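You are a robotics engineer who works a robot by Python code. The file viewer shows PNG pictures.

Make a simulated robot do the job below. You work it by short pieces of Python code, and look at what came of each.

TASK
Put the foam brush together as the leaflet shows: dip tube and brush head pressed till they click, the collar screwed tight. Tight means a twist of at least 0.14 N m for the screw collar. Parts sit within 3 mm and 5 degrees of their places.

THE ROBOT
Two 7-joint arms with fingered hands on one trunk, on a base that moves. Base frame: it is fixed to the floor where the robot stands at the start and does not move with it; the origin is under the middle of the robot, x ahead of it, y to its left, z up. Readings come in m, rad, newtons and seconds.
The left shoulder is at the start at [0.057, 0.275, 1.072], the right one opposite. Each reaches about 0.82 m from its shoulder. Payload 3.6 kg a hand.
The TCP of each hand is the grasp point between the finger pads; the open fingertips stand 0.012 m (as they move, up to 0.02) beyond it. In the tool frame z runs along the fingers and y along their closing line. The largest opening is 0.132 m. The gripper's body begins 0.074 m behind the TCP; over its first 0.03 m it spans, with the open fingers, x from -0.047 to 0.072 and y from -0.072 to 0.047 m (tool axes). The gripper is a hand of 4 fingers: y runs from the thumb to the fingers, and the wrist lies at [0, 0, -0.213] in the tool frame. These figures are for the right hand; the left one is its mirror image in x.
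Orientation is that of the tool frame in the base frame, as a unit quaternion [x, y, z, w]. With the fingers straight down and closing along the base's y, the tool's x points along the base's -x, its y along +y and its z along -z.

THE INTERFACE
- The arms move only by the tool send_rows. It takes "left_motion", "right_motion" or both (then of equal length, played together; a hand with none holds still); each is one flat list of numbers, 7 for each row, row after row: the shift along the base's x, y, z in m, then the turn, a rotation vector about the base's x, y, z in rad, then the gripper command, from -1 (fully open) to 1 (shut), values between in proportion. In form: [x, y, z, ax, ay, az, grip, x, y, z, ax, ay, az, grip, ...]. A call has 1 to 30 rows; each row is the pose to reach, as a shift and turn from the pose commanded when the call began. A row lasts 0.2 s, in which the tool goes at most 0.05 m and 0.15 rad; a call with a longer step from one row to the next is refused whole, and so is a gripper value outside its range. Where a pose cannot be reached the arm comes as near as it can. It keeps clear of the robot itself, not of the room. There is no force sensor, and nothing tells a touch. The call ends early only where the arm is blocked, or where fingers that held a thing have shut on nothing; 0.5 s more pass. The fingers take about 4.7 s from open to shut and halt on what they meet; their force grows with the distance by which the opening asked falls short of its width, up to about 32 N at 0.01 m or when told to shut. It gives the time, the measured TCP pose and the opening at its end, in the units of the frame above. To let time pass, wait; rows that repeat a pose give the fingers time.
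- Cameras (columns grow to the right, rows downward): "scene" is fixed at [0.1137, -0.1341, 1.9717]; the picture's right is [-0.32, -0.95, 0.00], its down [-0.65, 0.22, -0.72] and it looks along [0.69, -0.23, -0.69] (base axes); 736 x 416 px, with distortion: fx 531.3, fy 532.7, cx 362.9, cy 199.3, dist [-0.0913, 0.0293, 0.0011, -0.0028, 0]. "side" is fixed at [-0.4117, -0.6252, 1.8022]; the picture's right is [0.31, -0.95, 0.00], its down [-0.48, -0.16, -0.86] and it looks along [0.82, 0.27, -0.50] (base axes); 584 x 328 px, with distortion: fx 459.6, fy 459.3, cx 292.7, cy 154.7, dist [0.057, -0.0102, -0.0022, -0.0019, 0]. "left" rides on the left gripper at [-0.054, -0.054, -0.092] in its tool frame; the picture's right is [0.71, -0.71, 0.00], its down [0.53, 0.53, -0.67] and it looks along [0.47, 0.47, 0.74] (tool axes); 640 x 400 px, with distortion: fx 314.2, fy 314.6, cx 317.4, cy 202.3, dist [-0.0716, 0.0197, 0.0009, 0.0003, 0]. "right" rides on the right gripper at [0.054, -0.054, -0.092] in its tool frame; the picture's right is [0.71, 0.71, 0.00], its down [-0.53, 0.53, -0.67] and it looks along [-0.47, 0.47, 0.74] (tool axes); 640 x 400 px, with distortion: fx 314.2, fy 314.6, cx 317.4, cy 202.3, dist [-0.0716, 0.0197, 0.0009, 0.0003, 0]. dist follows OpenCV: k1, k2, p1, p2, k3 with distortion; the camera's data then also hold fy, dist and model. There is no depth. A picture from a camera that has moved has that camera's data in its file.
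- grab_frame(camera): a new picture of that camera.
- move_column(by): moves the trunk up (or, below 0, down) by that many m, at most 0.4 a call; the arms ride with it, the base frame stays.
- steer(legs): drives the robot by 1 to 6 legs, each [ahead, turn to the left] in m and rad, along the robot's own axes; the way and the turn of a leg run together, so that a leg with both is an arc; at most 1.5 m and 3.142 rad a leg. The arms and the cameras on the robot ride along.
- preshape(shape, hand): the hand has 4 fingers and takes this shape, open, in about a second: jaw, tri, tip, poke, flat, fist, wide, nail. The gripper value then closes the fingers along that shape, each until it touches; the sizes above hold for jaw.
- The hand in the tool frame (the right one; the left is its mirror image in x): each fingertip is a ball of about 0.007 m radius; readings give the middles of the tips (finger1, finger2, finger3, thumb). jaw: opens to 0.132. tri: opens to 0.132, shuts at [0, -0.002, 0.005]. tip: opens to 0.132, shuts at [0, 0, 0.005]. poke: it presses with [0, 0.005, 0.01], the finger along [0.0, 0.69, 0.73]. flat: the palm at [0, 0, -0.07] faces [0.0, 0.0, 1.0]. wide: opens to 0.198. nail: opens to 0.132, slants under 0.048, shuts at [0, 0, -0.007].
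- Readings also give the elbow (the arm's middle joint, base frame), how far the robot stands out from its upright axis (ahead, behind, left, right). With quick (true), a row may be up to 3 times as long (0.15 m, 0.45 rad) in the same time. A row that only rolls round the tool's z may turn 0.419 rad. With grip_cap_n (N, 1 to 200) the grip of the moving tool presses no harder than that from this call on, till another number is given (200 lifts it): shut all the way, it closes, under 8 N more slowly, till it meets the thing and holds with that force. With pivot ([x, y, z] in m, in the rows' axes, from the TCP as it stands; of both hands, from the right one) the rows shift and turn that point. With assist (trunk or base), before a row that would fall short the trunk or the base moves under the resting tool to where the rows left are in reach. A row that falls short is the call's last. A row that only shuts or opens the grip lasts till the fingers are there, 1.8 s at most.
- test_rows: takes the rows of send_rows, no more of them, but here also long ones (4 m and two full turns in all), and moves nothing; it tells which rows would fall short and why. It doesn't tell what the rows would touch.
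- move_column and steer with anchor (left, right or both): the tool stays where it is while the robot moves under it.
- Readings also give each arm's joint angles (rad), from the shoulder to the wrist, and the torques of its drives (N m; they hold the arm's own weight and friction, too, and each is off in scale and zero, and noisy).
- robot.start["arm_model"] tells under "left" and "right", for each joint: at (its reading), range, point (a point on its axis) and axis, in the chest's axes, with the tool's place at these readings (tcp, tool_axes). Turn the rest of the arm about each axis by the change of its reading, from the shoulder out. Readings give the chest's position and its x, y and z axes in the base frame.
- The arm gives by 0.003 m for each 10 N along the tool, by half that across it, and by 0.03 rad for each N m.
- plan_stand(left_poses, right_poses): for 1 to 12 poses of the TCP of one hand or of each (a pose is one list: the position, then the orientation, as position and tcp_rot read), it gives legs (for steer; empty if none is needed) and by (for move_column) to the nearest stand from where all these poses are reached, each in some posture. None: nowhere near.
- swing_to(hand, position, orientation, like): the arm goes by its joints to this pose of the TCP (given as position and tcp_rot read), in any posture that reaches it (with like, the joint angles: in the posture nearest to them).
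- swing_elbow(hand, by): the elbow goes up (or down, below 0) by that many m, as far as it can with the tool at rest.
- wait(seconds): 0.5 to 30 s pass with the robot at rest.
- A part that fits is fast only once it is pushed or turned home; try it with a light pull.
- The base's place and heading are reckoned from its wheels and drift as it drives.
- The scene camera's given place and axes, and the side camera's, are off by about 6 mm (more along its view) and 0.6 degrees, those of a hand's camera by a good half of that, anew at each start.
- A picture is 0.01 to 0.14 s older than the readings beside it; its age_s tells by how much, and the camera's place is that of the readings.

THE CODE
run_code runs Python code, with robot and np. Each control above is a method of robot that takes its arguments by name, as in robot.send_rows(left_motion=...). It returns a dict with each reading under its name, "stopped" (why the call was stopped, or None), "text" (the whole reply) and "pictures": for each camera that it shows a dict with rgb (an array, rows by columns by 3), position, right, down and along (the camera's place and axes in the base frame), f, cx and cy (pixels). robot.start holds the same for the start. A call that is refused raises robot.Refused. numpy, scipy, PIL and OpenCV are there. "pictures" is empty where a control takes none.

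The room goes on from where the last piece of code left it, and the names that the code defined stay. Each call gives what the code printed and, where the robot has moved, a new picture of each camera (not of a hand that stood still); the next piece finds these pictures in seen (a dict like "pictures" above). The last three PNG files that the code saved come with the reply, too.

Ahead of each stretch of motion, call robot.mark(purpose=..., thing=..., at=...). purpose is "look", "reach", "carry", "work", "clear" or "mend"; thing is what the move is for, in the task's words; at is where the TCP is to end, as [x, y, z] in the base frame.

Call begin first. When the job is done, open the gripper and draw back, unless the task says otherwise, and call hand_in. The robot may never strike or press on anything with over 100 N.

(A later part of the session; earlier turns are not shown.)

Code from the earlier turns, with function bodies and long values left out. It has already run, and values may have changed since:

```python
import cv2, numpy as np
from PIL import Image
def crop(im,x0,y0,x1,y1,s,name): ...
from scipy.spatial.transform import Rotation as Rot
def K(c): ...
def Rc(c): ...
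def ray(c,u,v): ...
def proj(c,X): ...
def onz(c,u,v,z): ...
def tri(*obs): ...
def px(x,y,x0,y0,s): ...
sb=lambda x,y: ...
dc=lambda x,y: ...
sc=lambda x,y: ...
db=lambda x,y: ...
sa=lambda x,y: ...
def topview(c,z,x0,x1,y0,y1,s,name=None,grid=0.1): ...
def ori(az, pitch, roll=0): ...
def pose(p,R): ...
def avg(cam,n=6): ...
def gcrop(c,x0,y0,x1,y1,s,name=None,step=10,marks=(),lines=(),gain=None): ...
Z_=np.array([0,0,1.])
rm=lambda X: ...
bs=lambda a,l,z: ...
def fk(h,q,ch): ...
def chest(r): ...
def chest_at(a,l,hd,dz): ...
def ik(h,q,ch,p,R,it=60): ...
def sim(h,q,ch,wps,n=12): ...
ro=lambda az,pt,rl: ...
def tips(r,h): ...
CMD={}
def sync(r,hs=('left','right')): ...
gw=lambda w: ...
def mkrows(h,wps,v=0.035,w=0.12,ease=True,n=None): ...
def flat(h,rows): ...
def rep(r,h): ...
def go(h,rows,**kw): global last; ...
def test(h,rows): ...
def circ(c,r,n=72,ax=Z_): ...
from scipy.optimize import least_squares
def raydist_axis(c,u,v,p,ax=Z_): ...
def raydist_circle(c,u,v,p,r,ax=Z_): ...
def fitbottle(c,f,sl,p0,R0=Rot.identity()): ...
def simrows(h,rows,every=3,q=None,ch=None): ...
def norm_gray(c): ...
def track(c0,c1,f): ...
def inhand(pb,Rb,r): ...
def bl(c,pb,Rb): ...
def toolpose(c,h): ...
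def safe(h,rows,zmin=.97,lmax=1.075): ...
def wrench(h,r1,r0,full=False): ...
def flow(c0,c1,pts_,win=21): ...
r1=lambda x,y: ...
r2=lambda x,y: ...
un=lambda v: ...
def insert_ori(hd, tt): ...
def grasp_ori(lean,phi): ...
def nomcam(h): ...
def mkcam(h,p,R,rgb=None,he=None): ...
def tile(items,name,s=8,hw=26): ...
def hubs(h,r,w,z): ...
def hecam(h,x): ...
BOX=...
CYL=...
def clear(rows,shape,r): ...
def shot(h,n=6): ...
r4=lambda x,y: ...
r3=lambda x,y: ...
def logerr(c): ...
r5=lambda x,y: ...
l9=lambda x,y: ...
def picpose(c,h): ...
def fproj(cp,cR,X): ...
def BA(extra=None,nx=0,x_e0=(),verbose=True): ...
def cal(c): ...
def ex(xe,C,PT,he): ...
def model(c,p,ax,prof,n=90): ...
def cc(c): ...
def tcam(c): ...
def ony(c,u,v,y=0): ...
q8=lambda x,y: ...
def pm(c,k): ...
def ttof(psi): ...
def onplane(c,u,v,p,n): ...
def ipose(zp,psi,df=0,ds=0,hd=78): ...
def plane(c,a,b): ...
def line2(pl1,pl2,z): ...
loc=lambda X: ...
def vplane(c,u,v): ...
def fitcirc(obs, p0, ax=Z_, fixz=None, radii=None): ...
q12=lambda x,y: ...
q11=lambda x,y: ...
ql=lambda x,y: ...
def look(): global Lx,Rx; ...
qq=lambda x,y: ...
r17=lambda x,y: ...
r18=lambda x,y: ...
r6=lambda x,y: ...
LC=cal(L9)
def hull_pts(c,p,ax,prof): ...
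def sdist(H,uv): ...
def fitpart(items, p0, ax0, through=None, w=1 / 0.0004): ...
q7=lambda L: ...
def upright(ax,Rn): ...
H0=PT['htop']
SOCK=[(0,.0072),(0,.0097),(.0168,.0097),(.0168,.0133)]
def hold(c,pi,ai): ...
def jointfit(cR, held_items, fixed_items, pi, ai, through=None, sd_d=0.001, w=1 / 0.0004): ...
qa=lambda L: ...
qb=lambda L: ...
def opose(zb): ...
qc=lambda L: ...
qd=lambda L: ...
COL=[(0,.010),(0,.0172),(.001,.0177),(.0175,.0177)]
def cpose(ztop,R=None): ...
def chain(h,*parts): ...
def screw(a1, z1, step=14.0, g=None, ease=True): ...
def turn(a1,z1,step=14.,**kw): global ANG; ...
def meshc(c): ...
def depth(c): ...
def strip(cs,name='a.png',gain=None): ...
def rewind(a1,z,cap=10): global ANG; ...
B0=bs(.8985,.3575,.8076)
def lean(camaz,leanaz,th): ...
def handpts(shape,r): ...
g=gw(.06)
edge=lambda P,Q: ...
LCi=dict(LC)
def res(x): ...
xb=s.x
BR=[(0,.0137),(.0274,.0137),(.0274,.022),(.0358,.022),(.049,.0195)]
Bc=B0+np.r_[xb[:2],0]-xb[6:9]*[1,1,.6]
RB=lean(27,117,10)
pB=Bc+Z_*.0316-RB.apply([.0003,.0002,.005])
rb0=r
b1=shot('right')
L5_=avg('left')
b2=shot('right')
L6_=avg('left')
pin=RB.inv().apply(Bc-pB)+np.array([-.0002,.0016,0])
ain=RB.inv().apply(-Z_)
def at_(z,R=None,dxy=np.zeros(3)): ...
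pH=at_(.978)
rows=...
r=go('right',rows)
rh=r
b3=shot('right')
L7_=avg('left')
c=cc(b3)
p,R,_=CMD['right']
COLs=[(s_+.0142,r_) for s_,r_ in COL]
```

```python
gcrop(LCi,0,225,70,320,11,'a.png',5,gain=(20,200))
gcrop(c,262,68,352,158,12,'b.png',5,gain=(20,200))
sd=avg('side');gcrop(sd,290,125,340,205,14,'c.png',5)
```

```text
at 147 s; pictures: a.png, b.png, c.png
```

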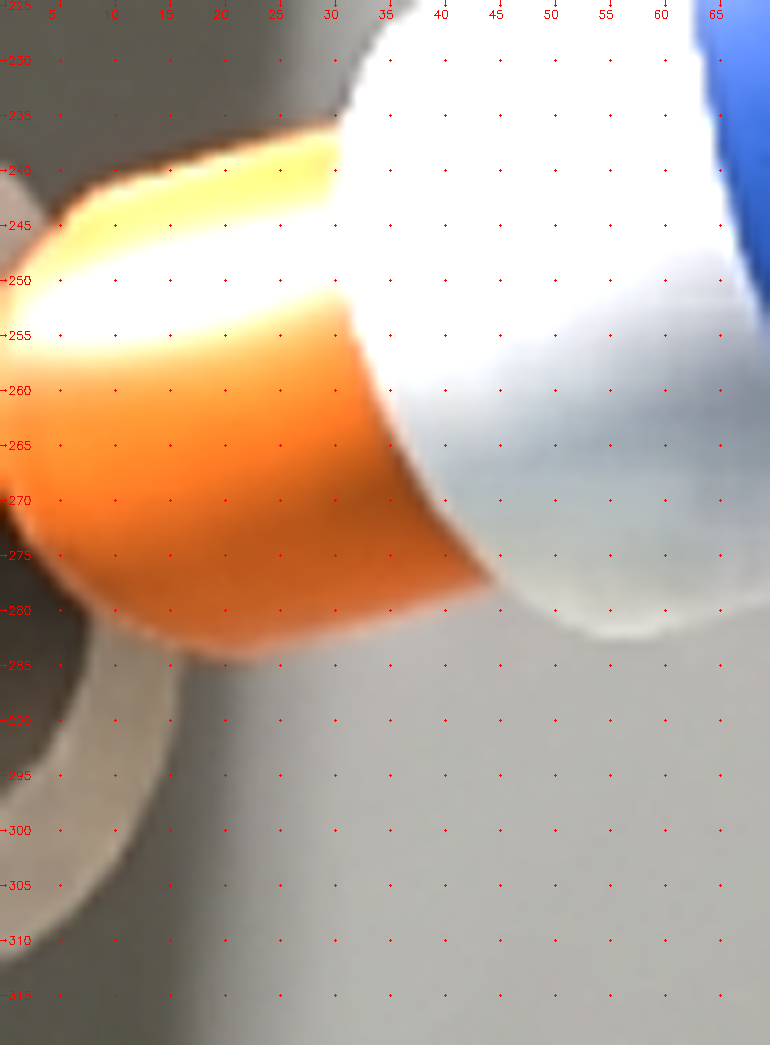

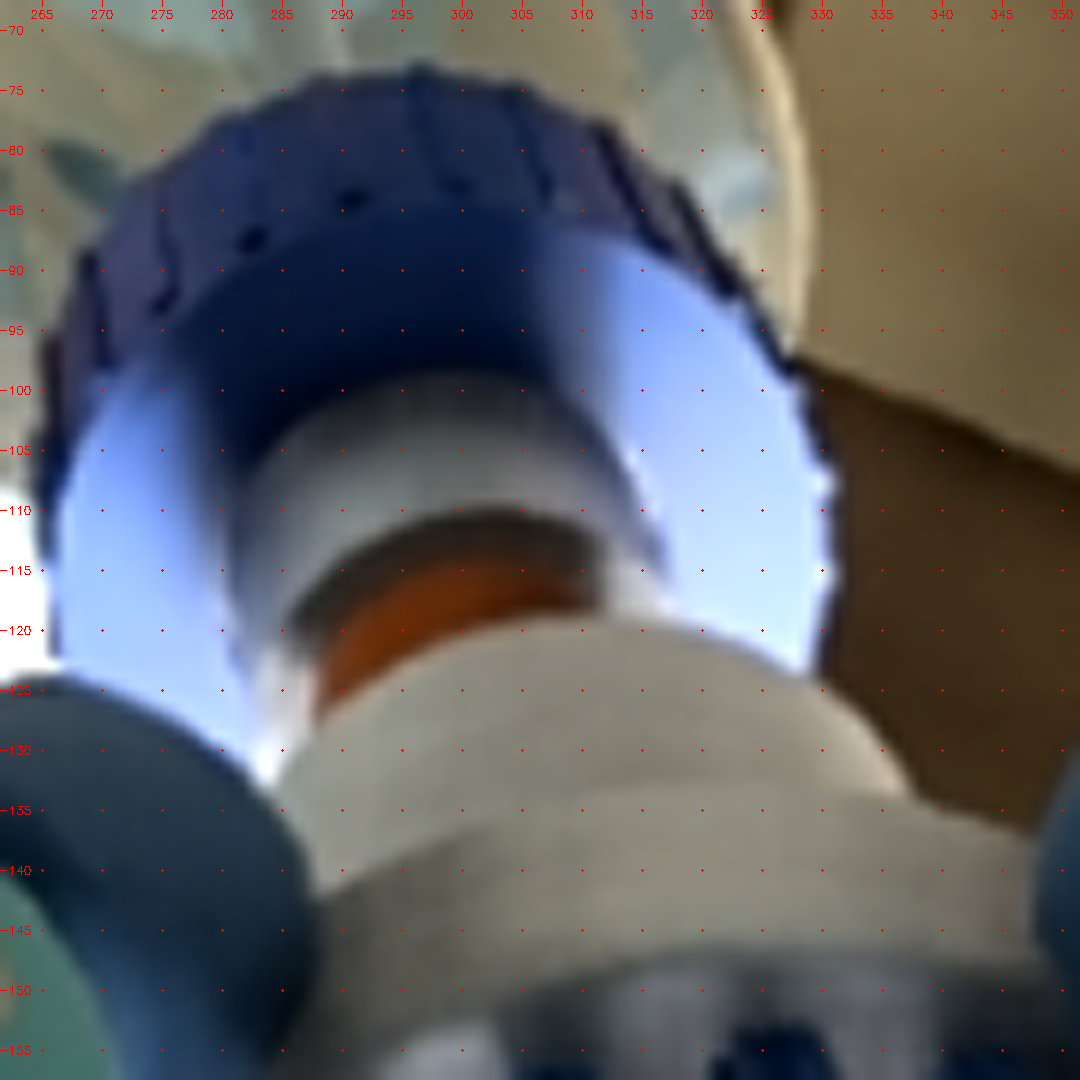

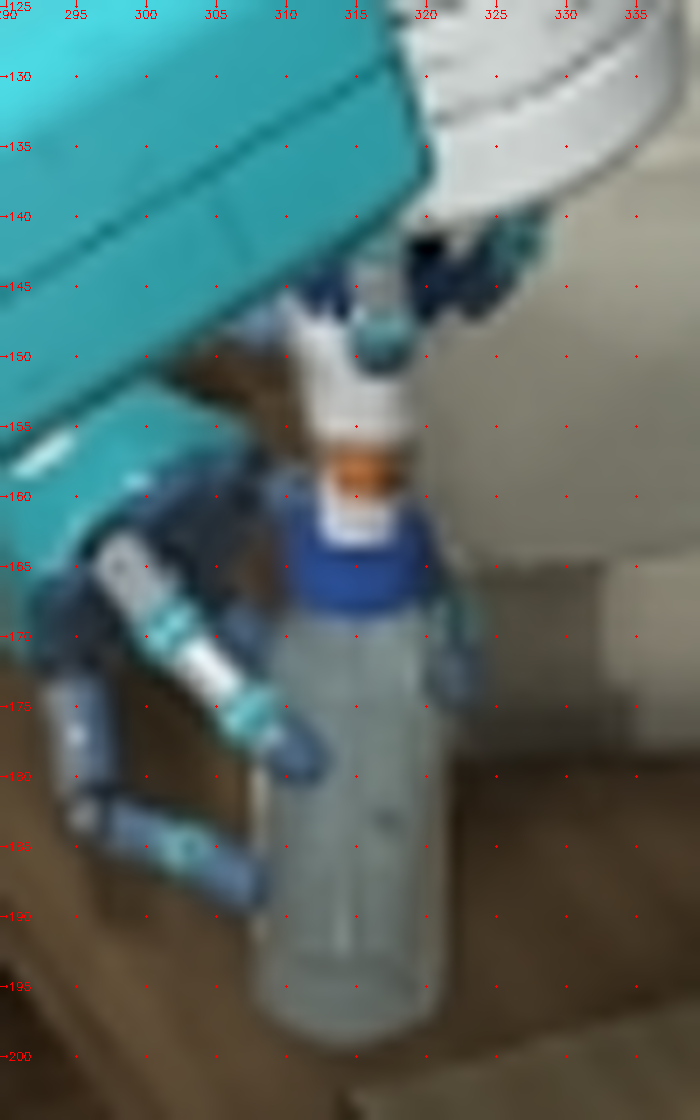

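```python
held=[('L',lambda x:[(0,.0137)],[(0,239),(3.5,243.5),(16,285),(15.6,290),(14.3,295),(12,300),(8.3,305),(2.5,310),(0,311.5)]),
('L',lambda x:[(0,x[11])],[(7.8,282),(7,287),(5,291.5),(0,297.3)]),
('R',lambda x:[(0,.0137),(.027,.0137)],[(285,131.8),(290,126),(295,122.4),(300,120),(310,118.5),(320,120),(328,124),(333,128),(337,133)]),
('R',lambda x:[(.0272,.022),(.0358,.022)],[(290,141.5),(300,136.5),(310,134),(320,132.7),(335,133.5),(345,136.7),(262.8,190),(263.3,180),(377.3,180)]),
('R',lambda x:[(.0358,.022)],[(310,148.5),(325,146.3),(340,147.3)])]
fixed=[('L',lambda x:[(0,.0097),(.016,.0097)],[(34,227),(31,235),(30,245),(32,255),(36,265),(43,275),(50,280.7),(56,282.5),(65,280.5),(45,222.2),(55,220)]),
('L',lambda x:[(x[12],x[13])],[(61.6,215),(63,228),(65,240),(69,254),(75,268),(64,200)]),
('R',lambda x:[(0,.0097)],[(286,118.7),(290,114.3),(295,111.2),(300,109.8),(305,109.8),(310,111.6)]),
('R',lambda x:[(x[12],x[13])],[(266.3,115),(267.5,105),(270,99.5),(300,85),(310,86.5),(320,91.8),(325.5,97.5),(329.5,107)])]
def bigfit(cR,held,fixed,pin,ain):
    p0,R=cR['cmd'];u=un(np.cross(ain,[1,.3,0]));v=np.cross(ain,u)
    def res(x):
        d=x[5:8];dH=x[8:11];cam={'R':mkcam('right',p0+d,R),'L':LC};p=pin+x[:3];ax=un(ain+u*x[3]*20+v*x[4]*20)
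        o=list(d/.001)+list(dH/.001)+list(x[:3]/.001)+list(x[3:5]*20/.03)+[(x[11]-.0103)/.001,(x[12]-.0135)/.003,(x[13]-.0172)/.0005]
        for k,f,uvs in held:
            H=hull_pts(cam[k],p0+d+R.apply(p),-R.apply(ax),f(x));o+=[sdist(H,uv)/.4 for uv in uvs]
        for k,f,uvs in fixed:
            H=hull_pts(cam[k],H0+dH,-Z_,f(x));o+=[sdist(H,uv)/.4 for uv in uvs]
        return np.array(o)
    s=least_squares(res,np.r_[np.zeros(11),.0103,.0135,.0172],jac=lambda x:np.array([(res(x+d*5e-5)-res(x-d*5e-5))/1e-4 for d in np.eye(14)]).T,x_scale=.001);x=s.x
    C=np.linalg.inv(s.jac.T@s.jac);G=np.zeros((3,14));G[:,:3]=R.as_matrix();G[:,5:8]=np.eye(3);G[:,8:11]=-np.eye(3)
    p=pin+x[:3];ax=un(ain+u*x[3]*20+v*x[4]*20);rel=p0+x[5:8]+R.apply(p)-H0-x[8:11]
    print('rms',np.std(s.fun).round(2),'rel mm',(rm(rel)*1e3).round(2),'sd',(np.sqrt(np.diag(G@C@G.T))*1e3).round(2),'axis deg',np.degrees(rm(R.apply(ax))[:2]).round(2),'sd',np.degrees(np.sqrt(np.diag(C))[3:5]*20).round(2),'d',(rm(x[5:8])*1e3).round(2),'dH',(rm(x[8:11])*1e3).round(2),'rin,coldepth,colr',(x[11:]*1e3).round(2))
    return p,ax,x[5:8],x[8:11],x
pin1,ain1,d1,dH1,x1=bigfit(b3,held,fixed,pin,ain)
```

```text
rms 0.77 rel mm [ 1.36 -0.68 19.27] sd [0.09 0.14 0.1 ] axis deg [ 1.42 -0.65] sd [0.17 0.22] d [-0.05  1.2  -0.01] dH [-0.67  1.26 -0.39] rin,coldepth,colr [ 9.75 12.92 17.66]
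at 147 s; pictures: none, as the robot has not moved
```

```python
H1=H0+dH1
a_now=RB.apply(ain1);a_want=un(bs(np.radians(.5),np.radians(-.45),-1));k=np.cross(a_now,a_want)
RB2=Rot.from_rotvec(k)*RB
dcor=d1.copy()
def pose_h(h): return H1+Z_*h-RB2.apply(pin1)-dcor
rows=mkrows('right',[(pose_h(.014),RB2,1),(pose_h(.003),RB2,1)],v=.004)
r=go('right',rows);rh2=r;wrench('right',r,rh)
b4=shot('right');L8_=avg('left');LCi['rgb']=L8_['rgb']
def show(b,name='a.png'):
    p,R,_=CMD['right'];c=mkcam('right',p+dcor,R,rgb=b['rgb']);P=p+dcor+R.apply(pin1);A=-R.apply(ain1)
    i1=gcrop(c,255,75,365,185,8,None,10,lines=model(c,P,A,BR[:1]+BR[2:4])+model(c,H1,-Z_,[(.0129,.0176),(.0129,.0097)]))
    i2=gcrop(LCi,0,200,100,310,8,None,10,lines=model(LCi,H1,-Z_,[(0,.0097),(.0129,.0176)])+model(LCi,P,A,[(0,.0137),(0,.0099)]))
    Image.fromarray(np.hstack([i1,i2])).save(name)
show(b4)
gcrop(LCi,0,200,100,310,10,'b.png',5)
```

```text
right t 148.4 stop None pos [0.8213 0.5315 0.998 ] err mm [-0.4  0.1 -0. ] rot err [ 0.23 -0.2  -0.04] w 0.0368 
   q [1.869, 0.14, -1.407, 1.255, -1.417, 1.597, 0.093] elbow [0.716 0.291 1.236] chest [0.408 0.502 1.149]
  !! ["right joints allow a turn about the tool's z of: [2.967, -2.967]"]
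   dtau [ 0.5   0.17  0.41  0.42  0.16  0.12 -0.03] F on hand [ 1.   0.2 -1.5]
at 148 s; pictures: scene, right, side, a.png, b.png
```

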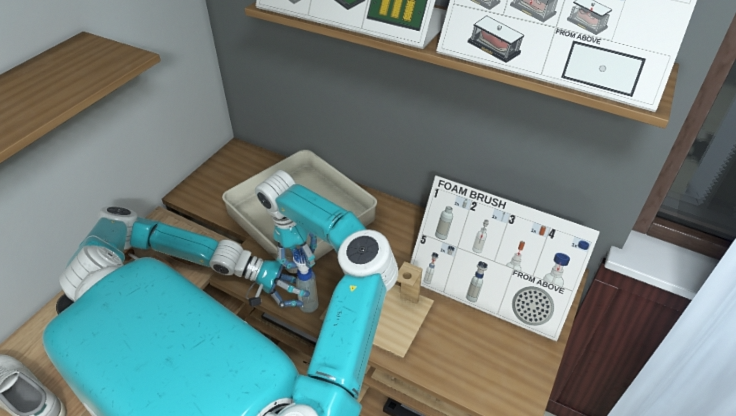

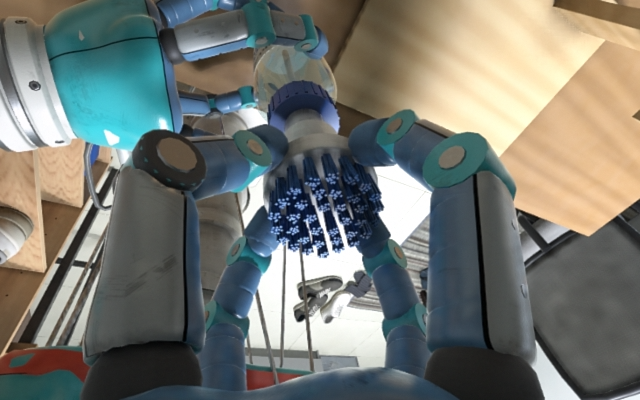

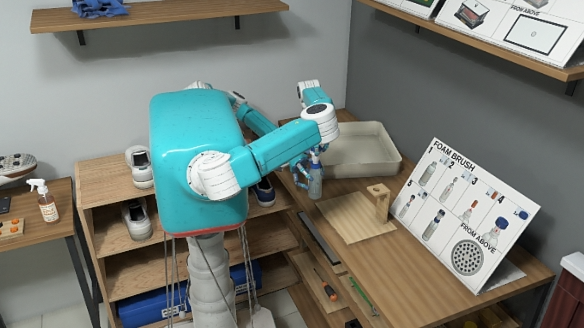

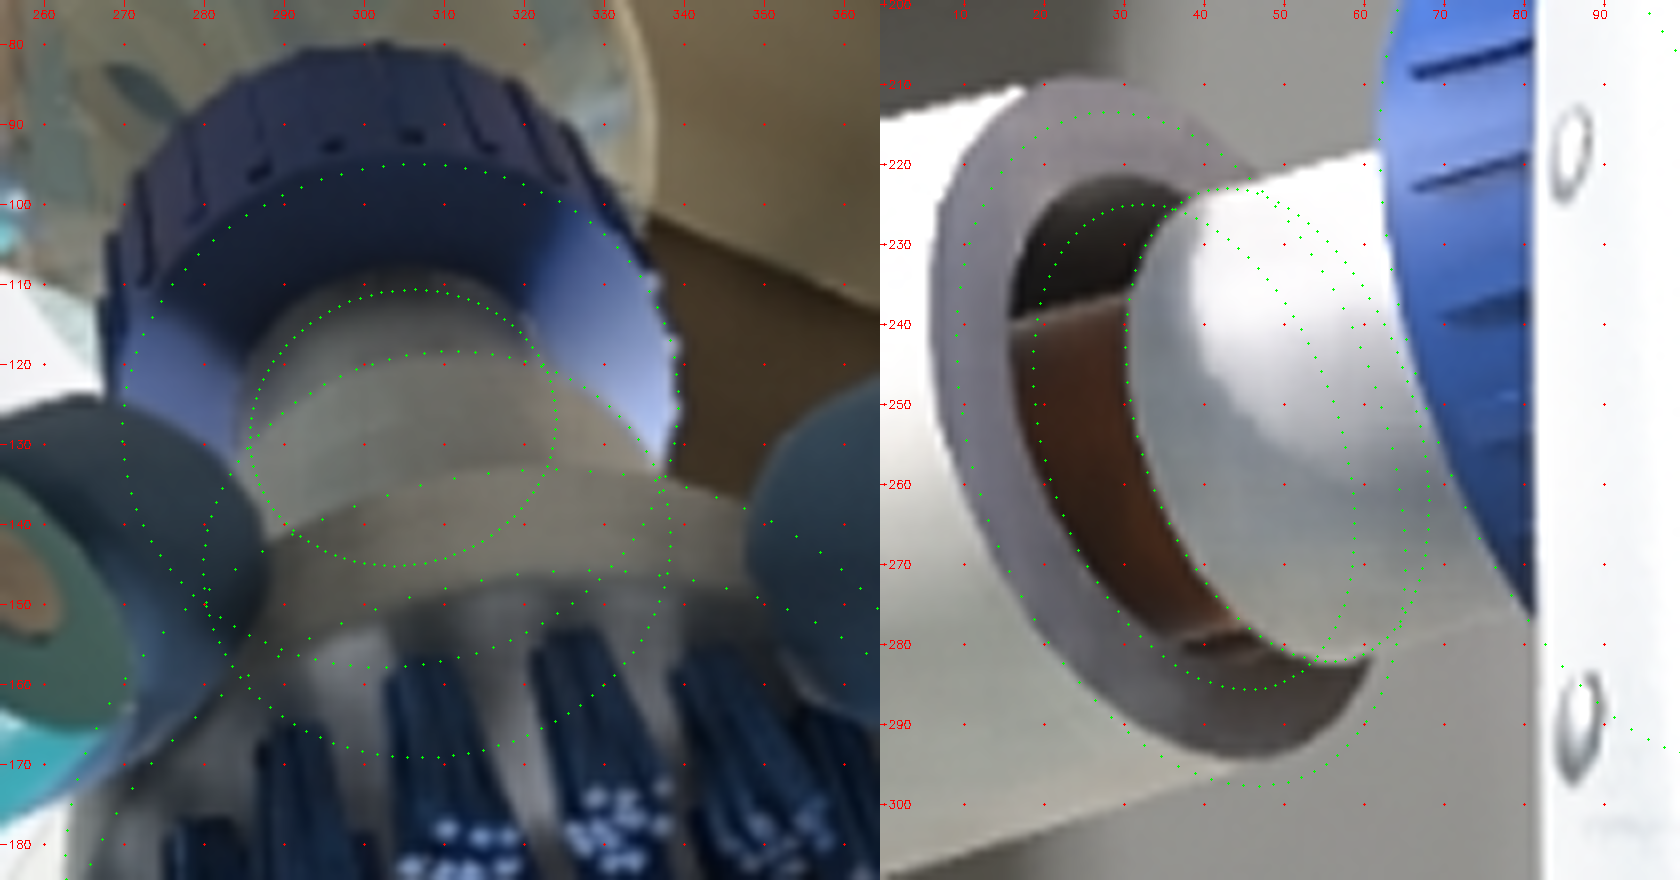

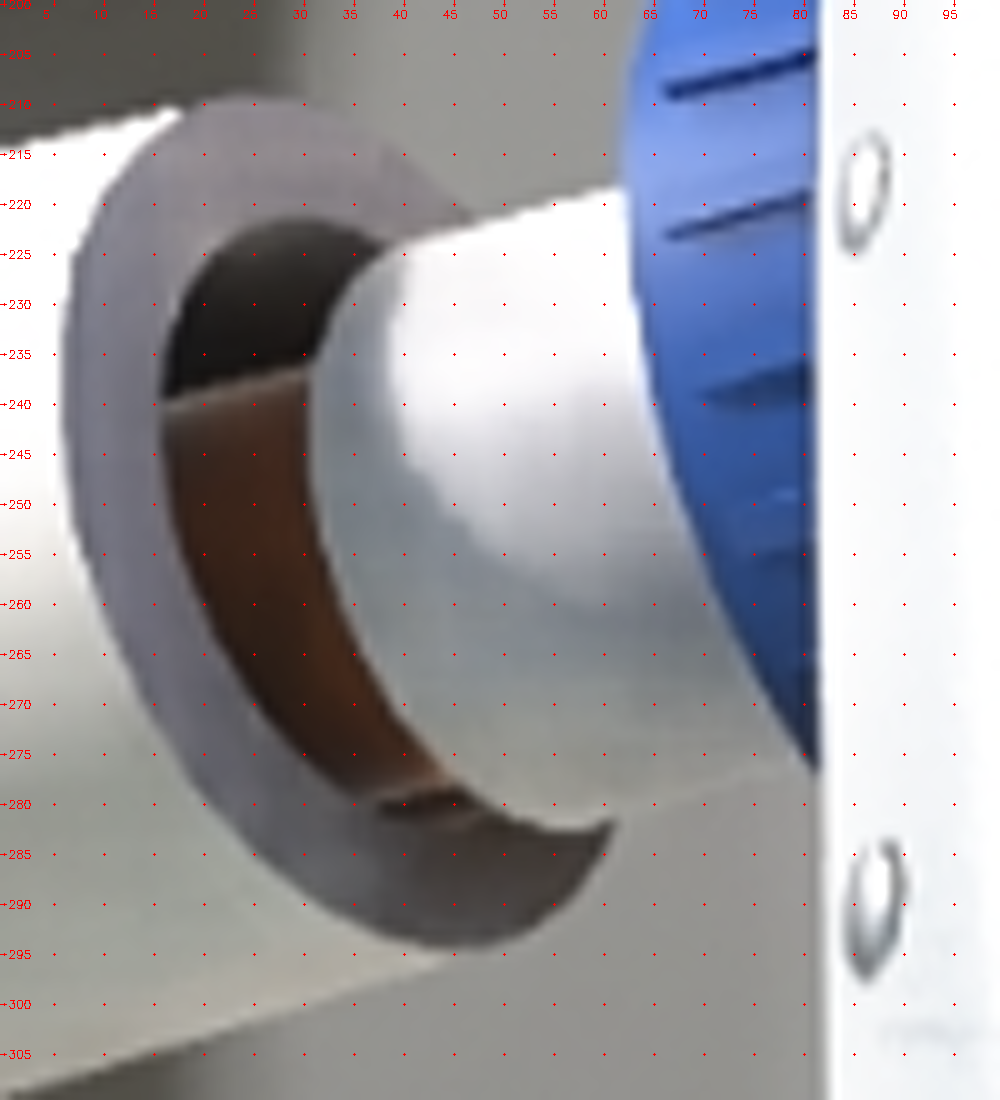

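```python
held2=[('L',lambda x:[(0,.0137)],[(25,209),(32,210.7),(40,215.5),(18,211),(10,220),(5.8,235),(7,250),(11,262),(18,276),(27,286.7),(37,292.8),(46,294.5),(55,291),(60,284.3)]),
('L',lambda x:[(0,x[11])],[(30,221.3),(36,223),(22,224.3),(17.5,231),(15.8,243),(18.5,256),(24,267.5),(31,276.3),(42,282)]),
('L',lambda x:[(0,.0137),(.027,.0137)],[(1,214),(10,211.8),(5,308),(20,303),(35,298.2)])]+held[2:]
fixed2=fixed[:2]+[('R',lambda x:[(x[12],x[13])],[(269.3,123),(272.5,114),(280,104.3),(292,96.5),(305,94.2),(318,96),(326,100),(333,107.5),(338,120),(338.3,128)])]
pin2,ain2,d2,dH2,x2=bigfit(b4,held2,fixed2,pin1,ain1)
c=cc(b4);gcrop(c,262,75,352,145,13,'b.png',5,gain=(10,150),marks=fixed2[-1][2])
```

```text
rms 0.85 rel mm [-0.85 -0.95  3.21] sd [0.06 0.13 0.1 ] axis deg [ 0.4 -0.8] sd [0.13 0.17] d [-1.91  1.07 -0.51] dH [-1.78  1.91 -1.1 ] rin,coldepth,colr [ 9.82 12.59 17.28]
at 148 s; pictures: b.png
```

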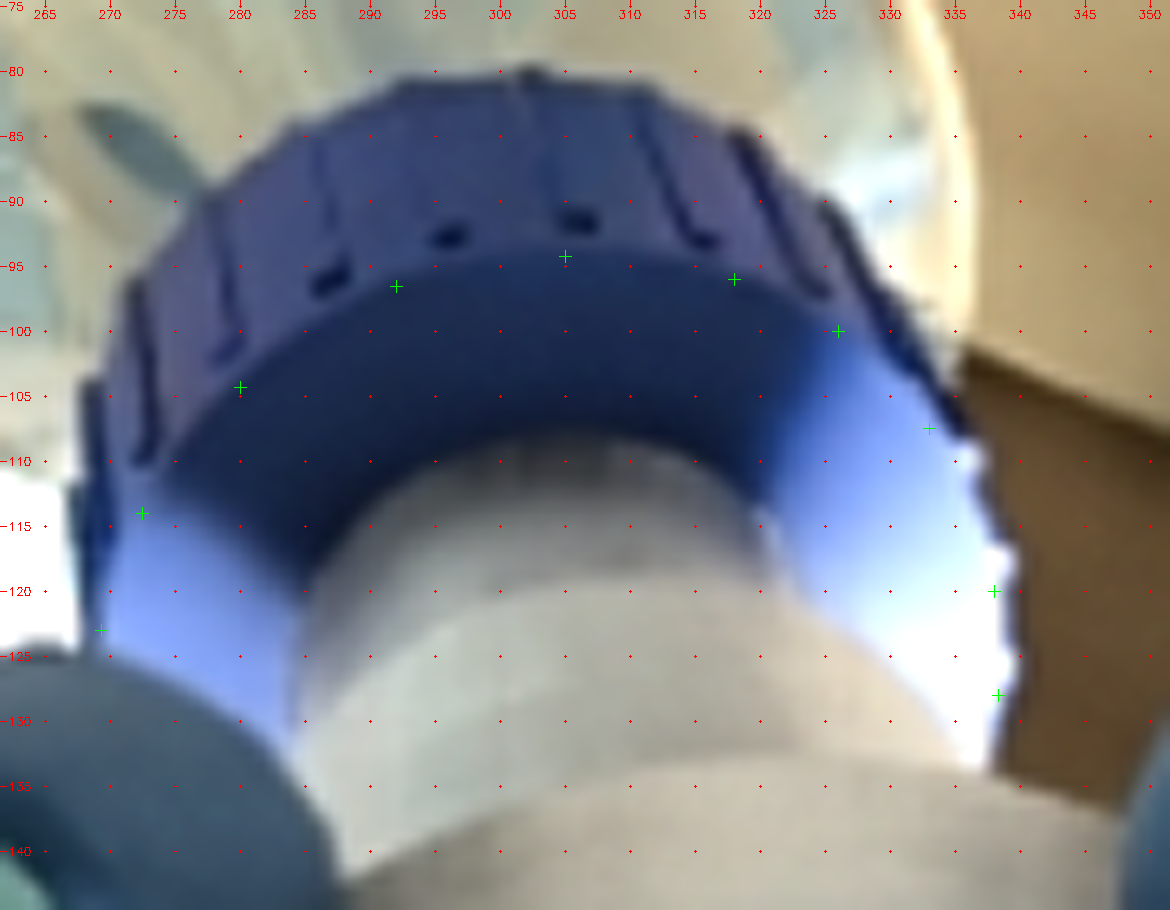

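```python
pin1,ain1=pin2,ain2;H1=H0+dH2;dcor=d2.copy()
rows=[(pose_h(.0025),RB2,1),(pose_h(.0008),RB2,1)]
r=go('right',rows);rh3=r;wrench('right',r,rh2)
b5=shot('right');L9_=avg('left');LCi['rgb']=L9_['rgb'];show(b5)
```

```text
right t 149.3 stop None pos [0.822  0.5333 0.9954] err mm [-0.5  0.9 -0.2] rot err [ 0.09 -0.12 -0.06] w 0.0369 
   q [1.869, 0.133, -1.408, 1.246, -1.417, 1.595, 0.087] elbow [0.717 0.291 1.234] chest [0.408 0.502 1.149]
  !! ["right joints allow a turn about the tool's z of: [2.967, -2.967]"]
   dtau [-0.51 -0.3  -0.22 -0.14 -0.13 -0.07  0.05] F on hand [-0.7 -0.1  1.3]
at 149 s; pictures: scene, side, a.png
```

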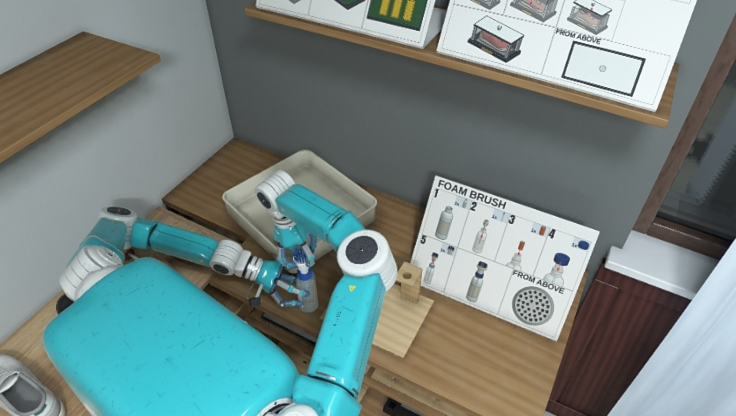

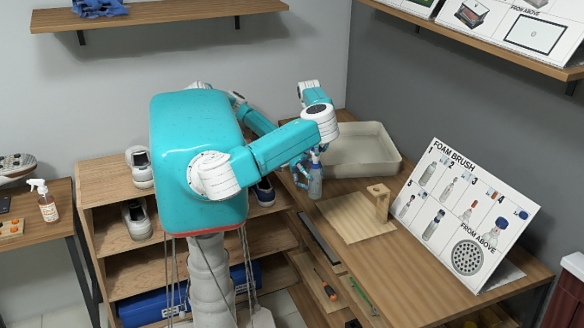

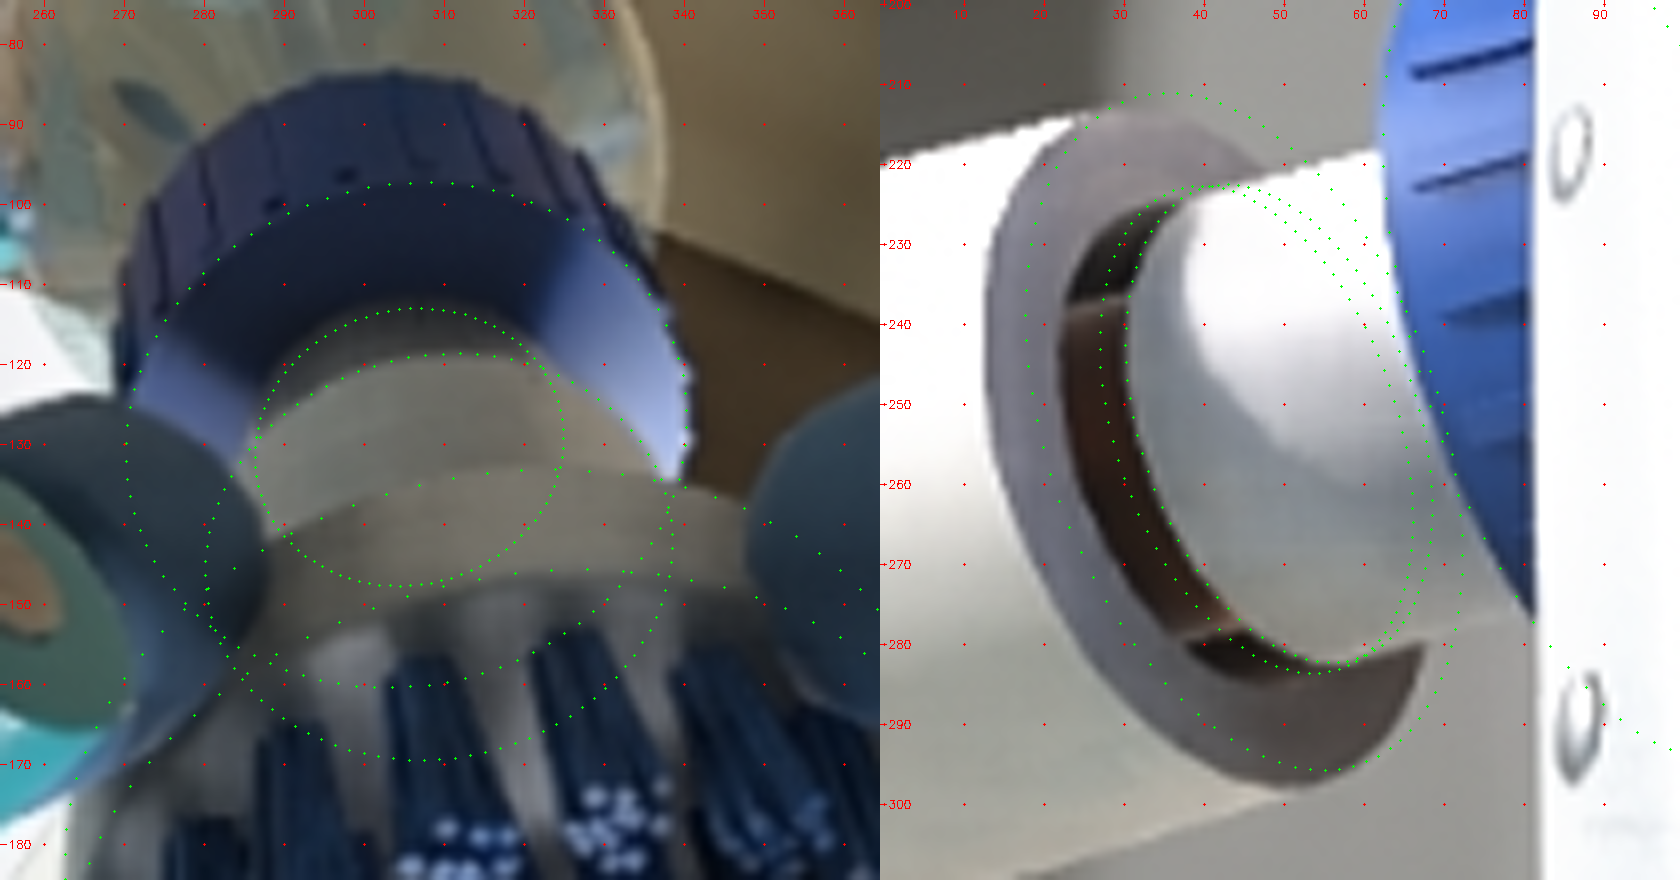

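```python
held3=[('L',lambda x:[(0,.0137)],[(31,212.8),(38,214.5),(45,219.5),(24,214.5),(16,223),(12.3,238),(13.5,253),(18,266),(25,280),(34,290.5),(44,296.5),(52,297.8),(61,294.5),(66.3,286)]),
('L',lambda x:[(0,x[11])],[(35,224.5),(28,227.8),(23.5,235),(22,245),(24.5,258.5),(30,270.3),(37.5,279.8),(47,284.8)]),
('L',lambda x:[(0,.0137),(.027,.0137)],[(1,218.8),(15,215.6),(22,306.8),(35,302.8),(48,299)])]+held[2:]
fixed3=fixed[:2]+[('R',lambda x:[(x[12],x[13])],[(270.8,124),(274,115.5),(281,106.6),(293,99),(306,96.5),(319,98.4),(327,102.4),(334.5,110),(339.7,122),(340,130)])]
pin3,ain3,d3,dH3,x3=bigfit(b5,held3,fixed3,pin1,ain1)
c=cc(b5);gcrop(c,262,75,352,145,13,'b.png',5,gain=(10,150),marks=fixed3[-1][2])
gcrop(LCi,0,200,100,310,10,'a.png',5,marks=sum([h[2] for h in held3[:3]],[])+fixed[0][2])
```

```text
rms 0.91 rel mm [0.09 0.08 2.15] sd [0.06 0.13 0.1 ] axis deg [ 0.42 -0.85] sd [0.13 0.17] d [-1.88  1.12  0.68] dH [-1.75  1.93 -1.1 ] rin,coldepth,colr [ 9.8  12.76 17.59]
at 149 s; pictures: b.png, a.png
```

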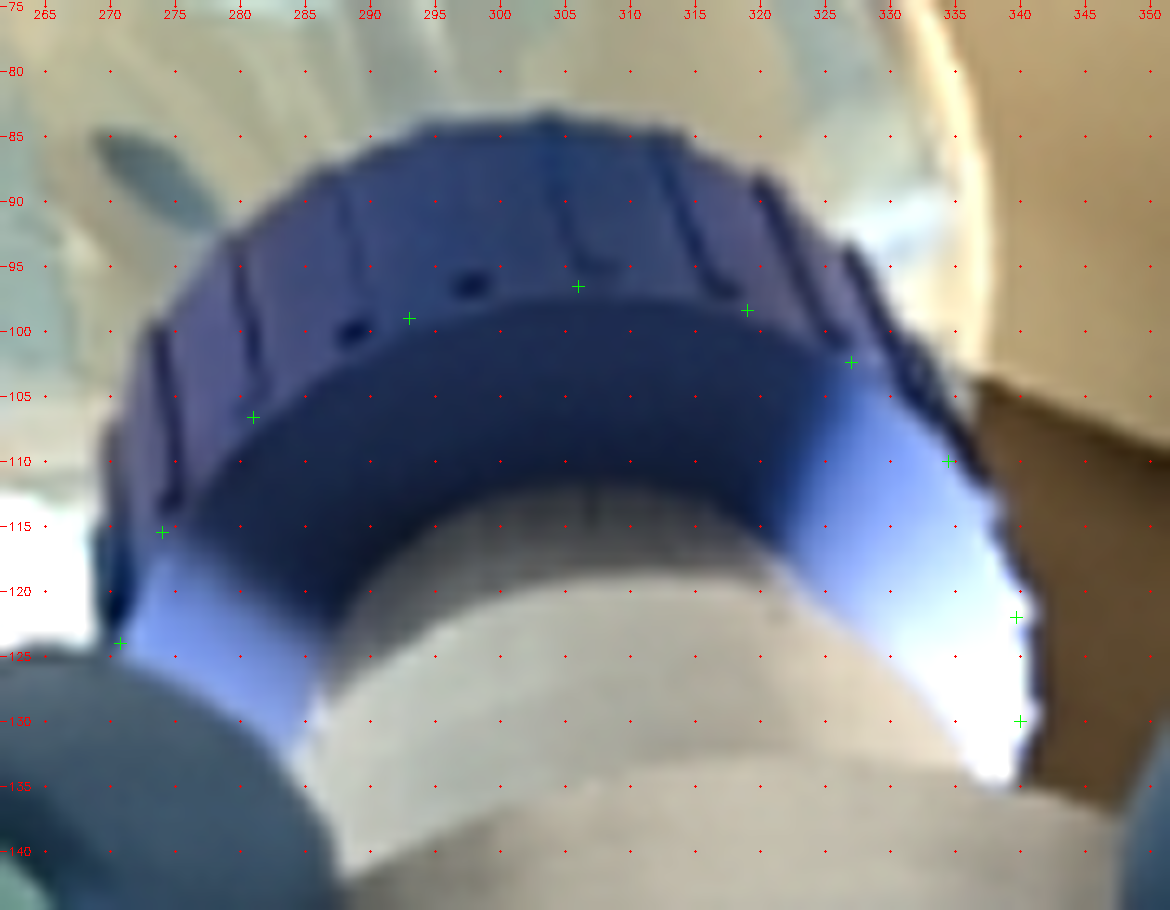

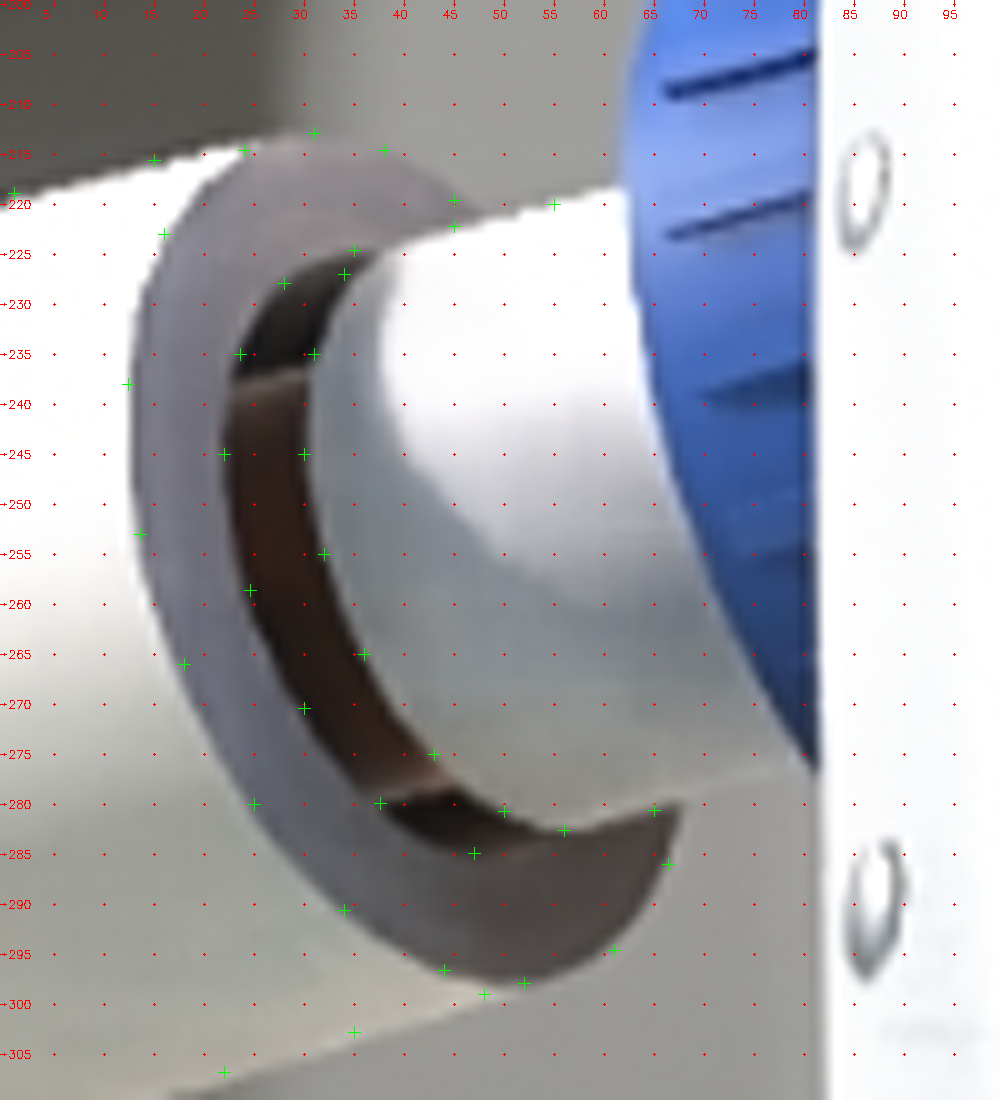

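```python
pin1,ain1=pin3,ain3;H1=H0+dH3;dcor=d3*[1,1,.3]
robot.mark(purpose='work',thing='brush head',at=[float(x) for x in pose_h(-.0125)])
rows=[(pose_h(h),RB2,1) for h in (0,-.0015,-.003,-.005,-.007)]
r=go('right',rows);wrench('right',r,rh2);wrench('right',r,rh3);print(r['right_fingertips'])
b6=shot('right');L10_=avg('left');LCi['rgb']=L10_['rgb'];show(b6)
```

```text
right t 150.8 stop None pos [0.8218 0.5325 0.9902] err mm [-0.6  0.2  3.2] rot err [ 0.09 -0.12 -0.06] w 0.0369 
   q [1.859, 0.129, -1.415, 1.246, -1.426, 1.587, 0.089] elbow [0.717 0.292 1.228] chest [0.408 0.502 1.149]
  !! ["right joints allow a turn about the tool's z of: [2.967, -2.967]"]
   dtau [-1.91 -1.07 -1.68  0.06 -0.16 -0.24  0.07] F on hand [-1.3 -0.1  6. ] 
   dtau [-1.4  -0.77 -1.46  0.2  -0.03 -0.17  0.02] F on hand [-0.6  0.   4.8] 
[[0.0246, -0.0005, 0.0054], [0.0001, 0.0271, 0.0049], [-0.0249, 0.0, 0.0043], [0.0003, -0.0233, 0.0046]]
at 151 s; pictures: scene, right, side, a.png
```

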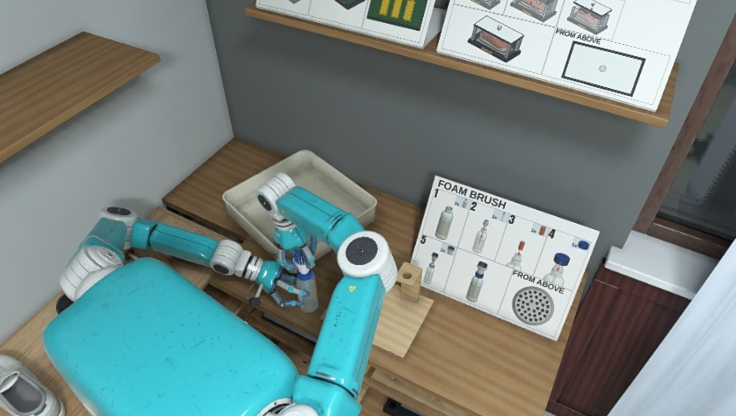

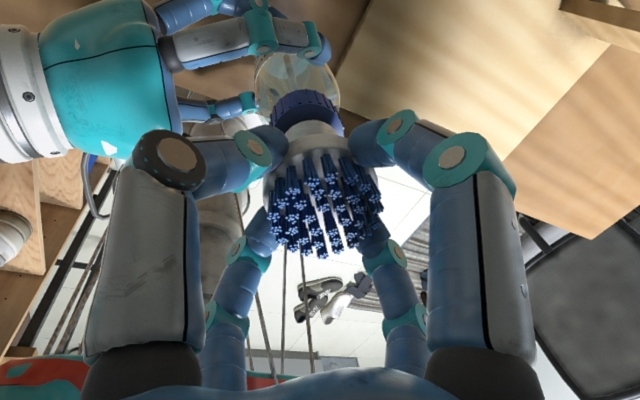

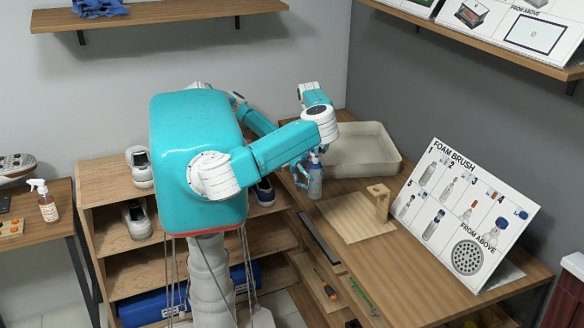

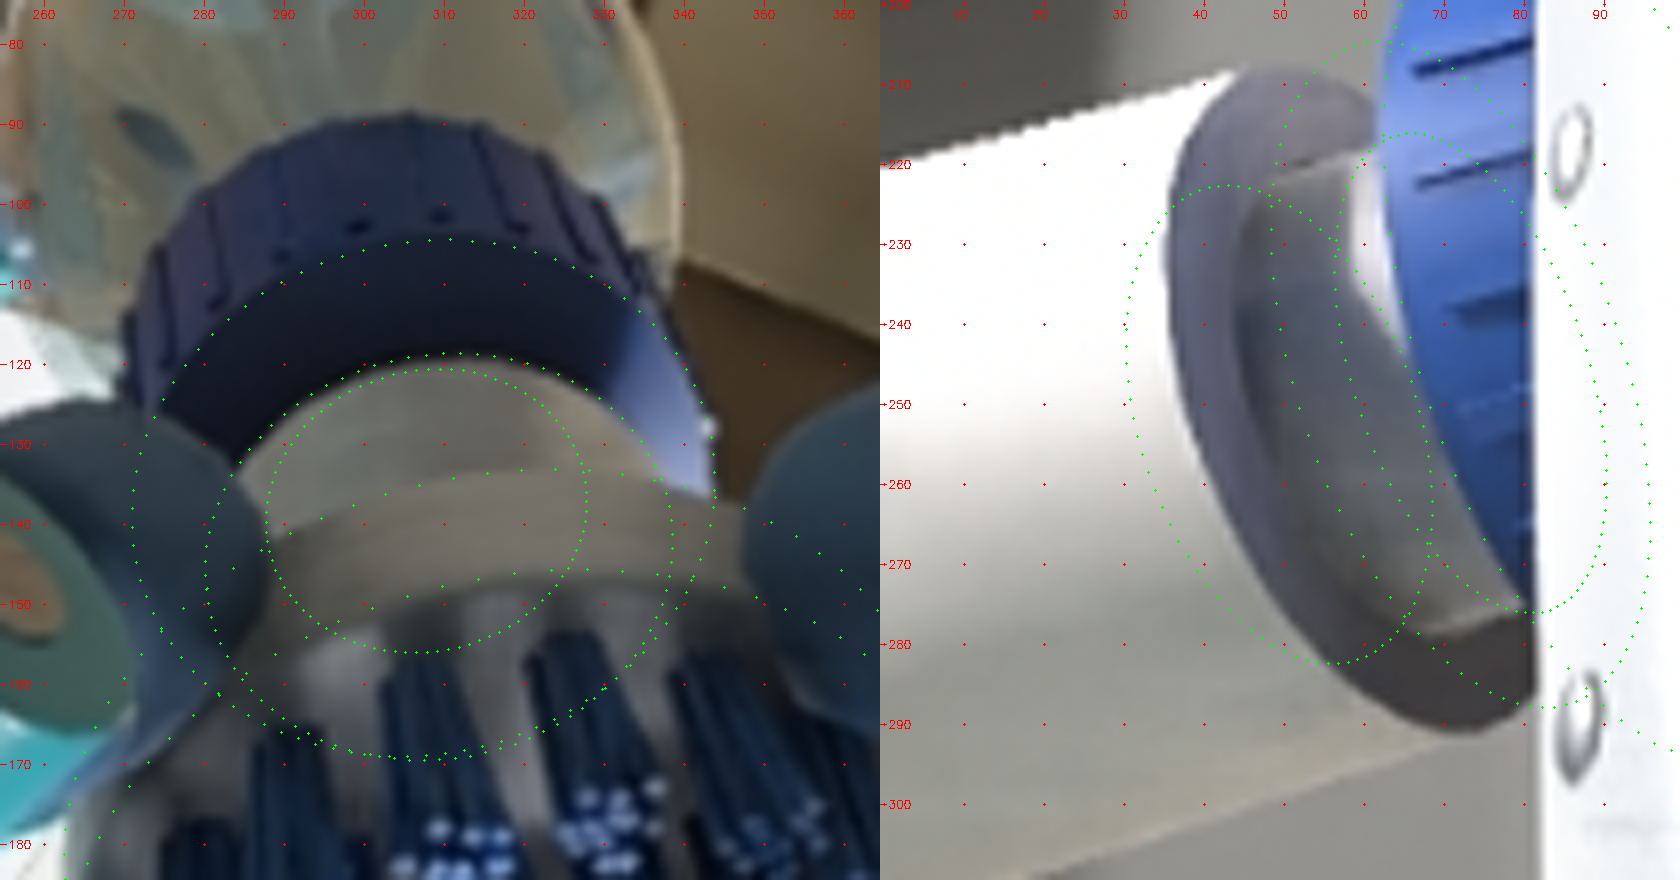

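```python
rows=[(pose_h(h),RB2,1) for h in (-.0085,-.010,-.0115,-.013,-.0145)]
r=go('right',rows);wrench('right',r,rh);wrench('left',r,rh);print(r['right_fingertips'])
b7=shot('right');L11_=avg('left');LCi['rgb']=L11_['rgb'];show(b7)
```

```text
right t 152.3 stop None pos [0.8218 0.5321 0.9855] err mm [-0.6 -0.2  6. ] rot err [ 0.11 -0.24 -0.11] w 0.0374 
   q [1.852, 0.124, -1.422, 1.244, -1.431, 1.581, 0.093] elbow [0.717 0.292 1.227] chest [0.408 0.501 1.149]
  !! ["right joints allow a turn about the tool's z of: [2.793, -2.967]"]
   dtau [-4.57 -1.27 -3.6   1.41  0.1  -0.67  0.03] F on hand [-1.2 -0.7 13.4] 
   dtau [-0.06 -0.24  0.31  1.01  0.07 -0.13  0.08] F on hand [ 1.7 -1.  -1.3] 
[[0.0246, -0.0005, 0.0054], [0.0004, 0.0272, 0.0033], [-0.0249, 0.0, 0.0043], [0.0003, -0.0233, 0.0046]]
at 152 s; pictures: scene, right, side, a.png
```

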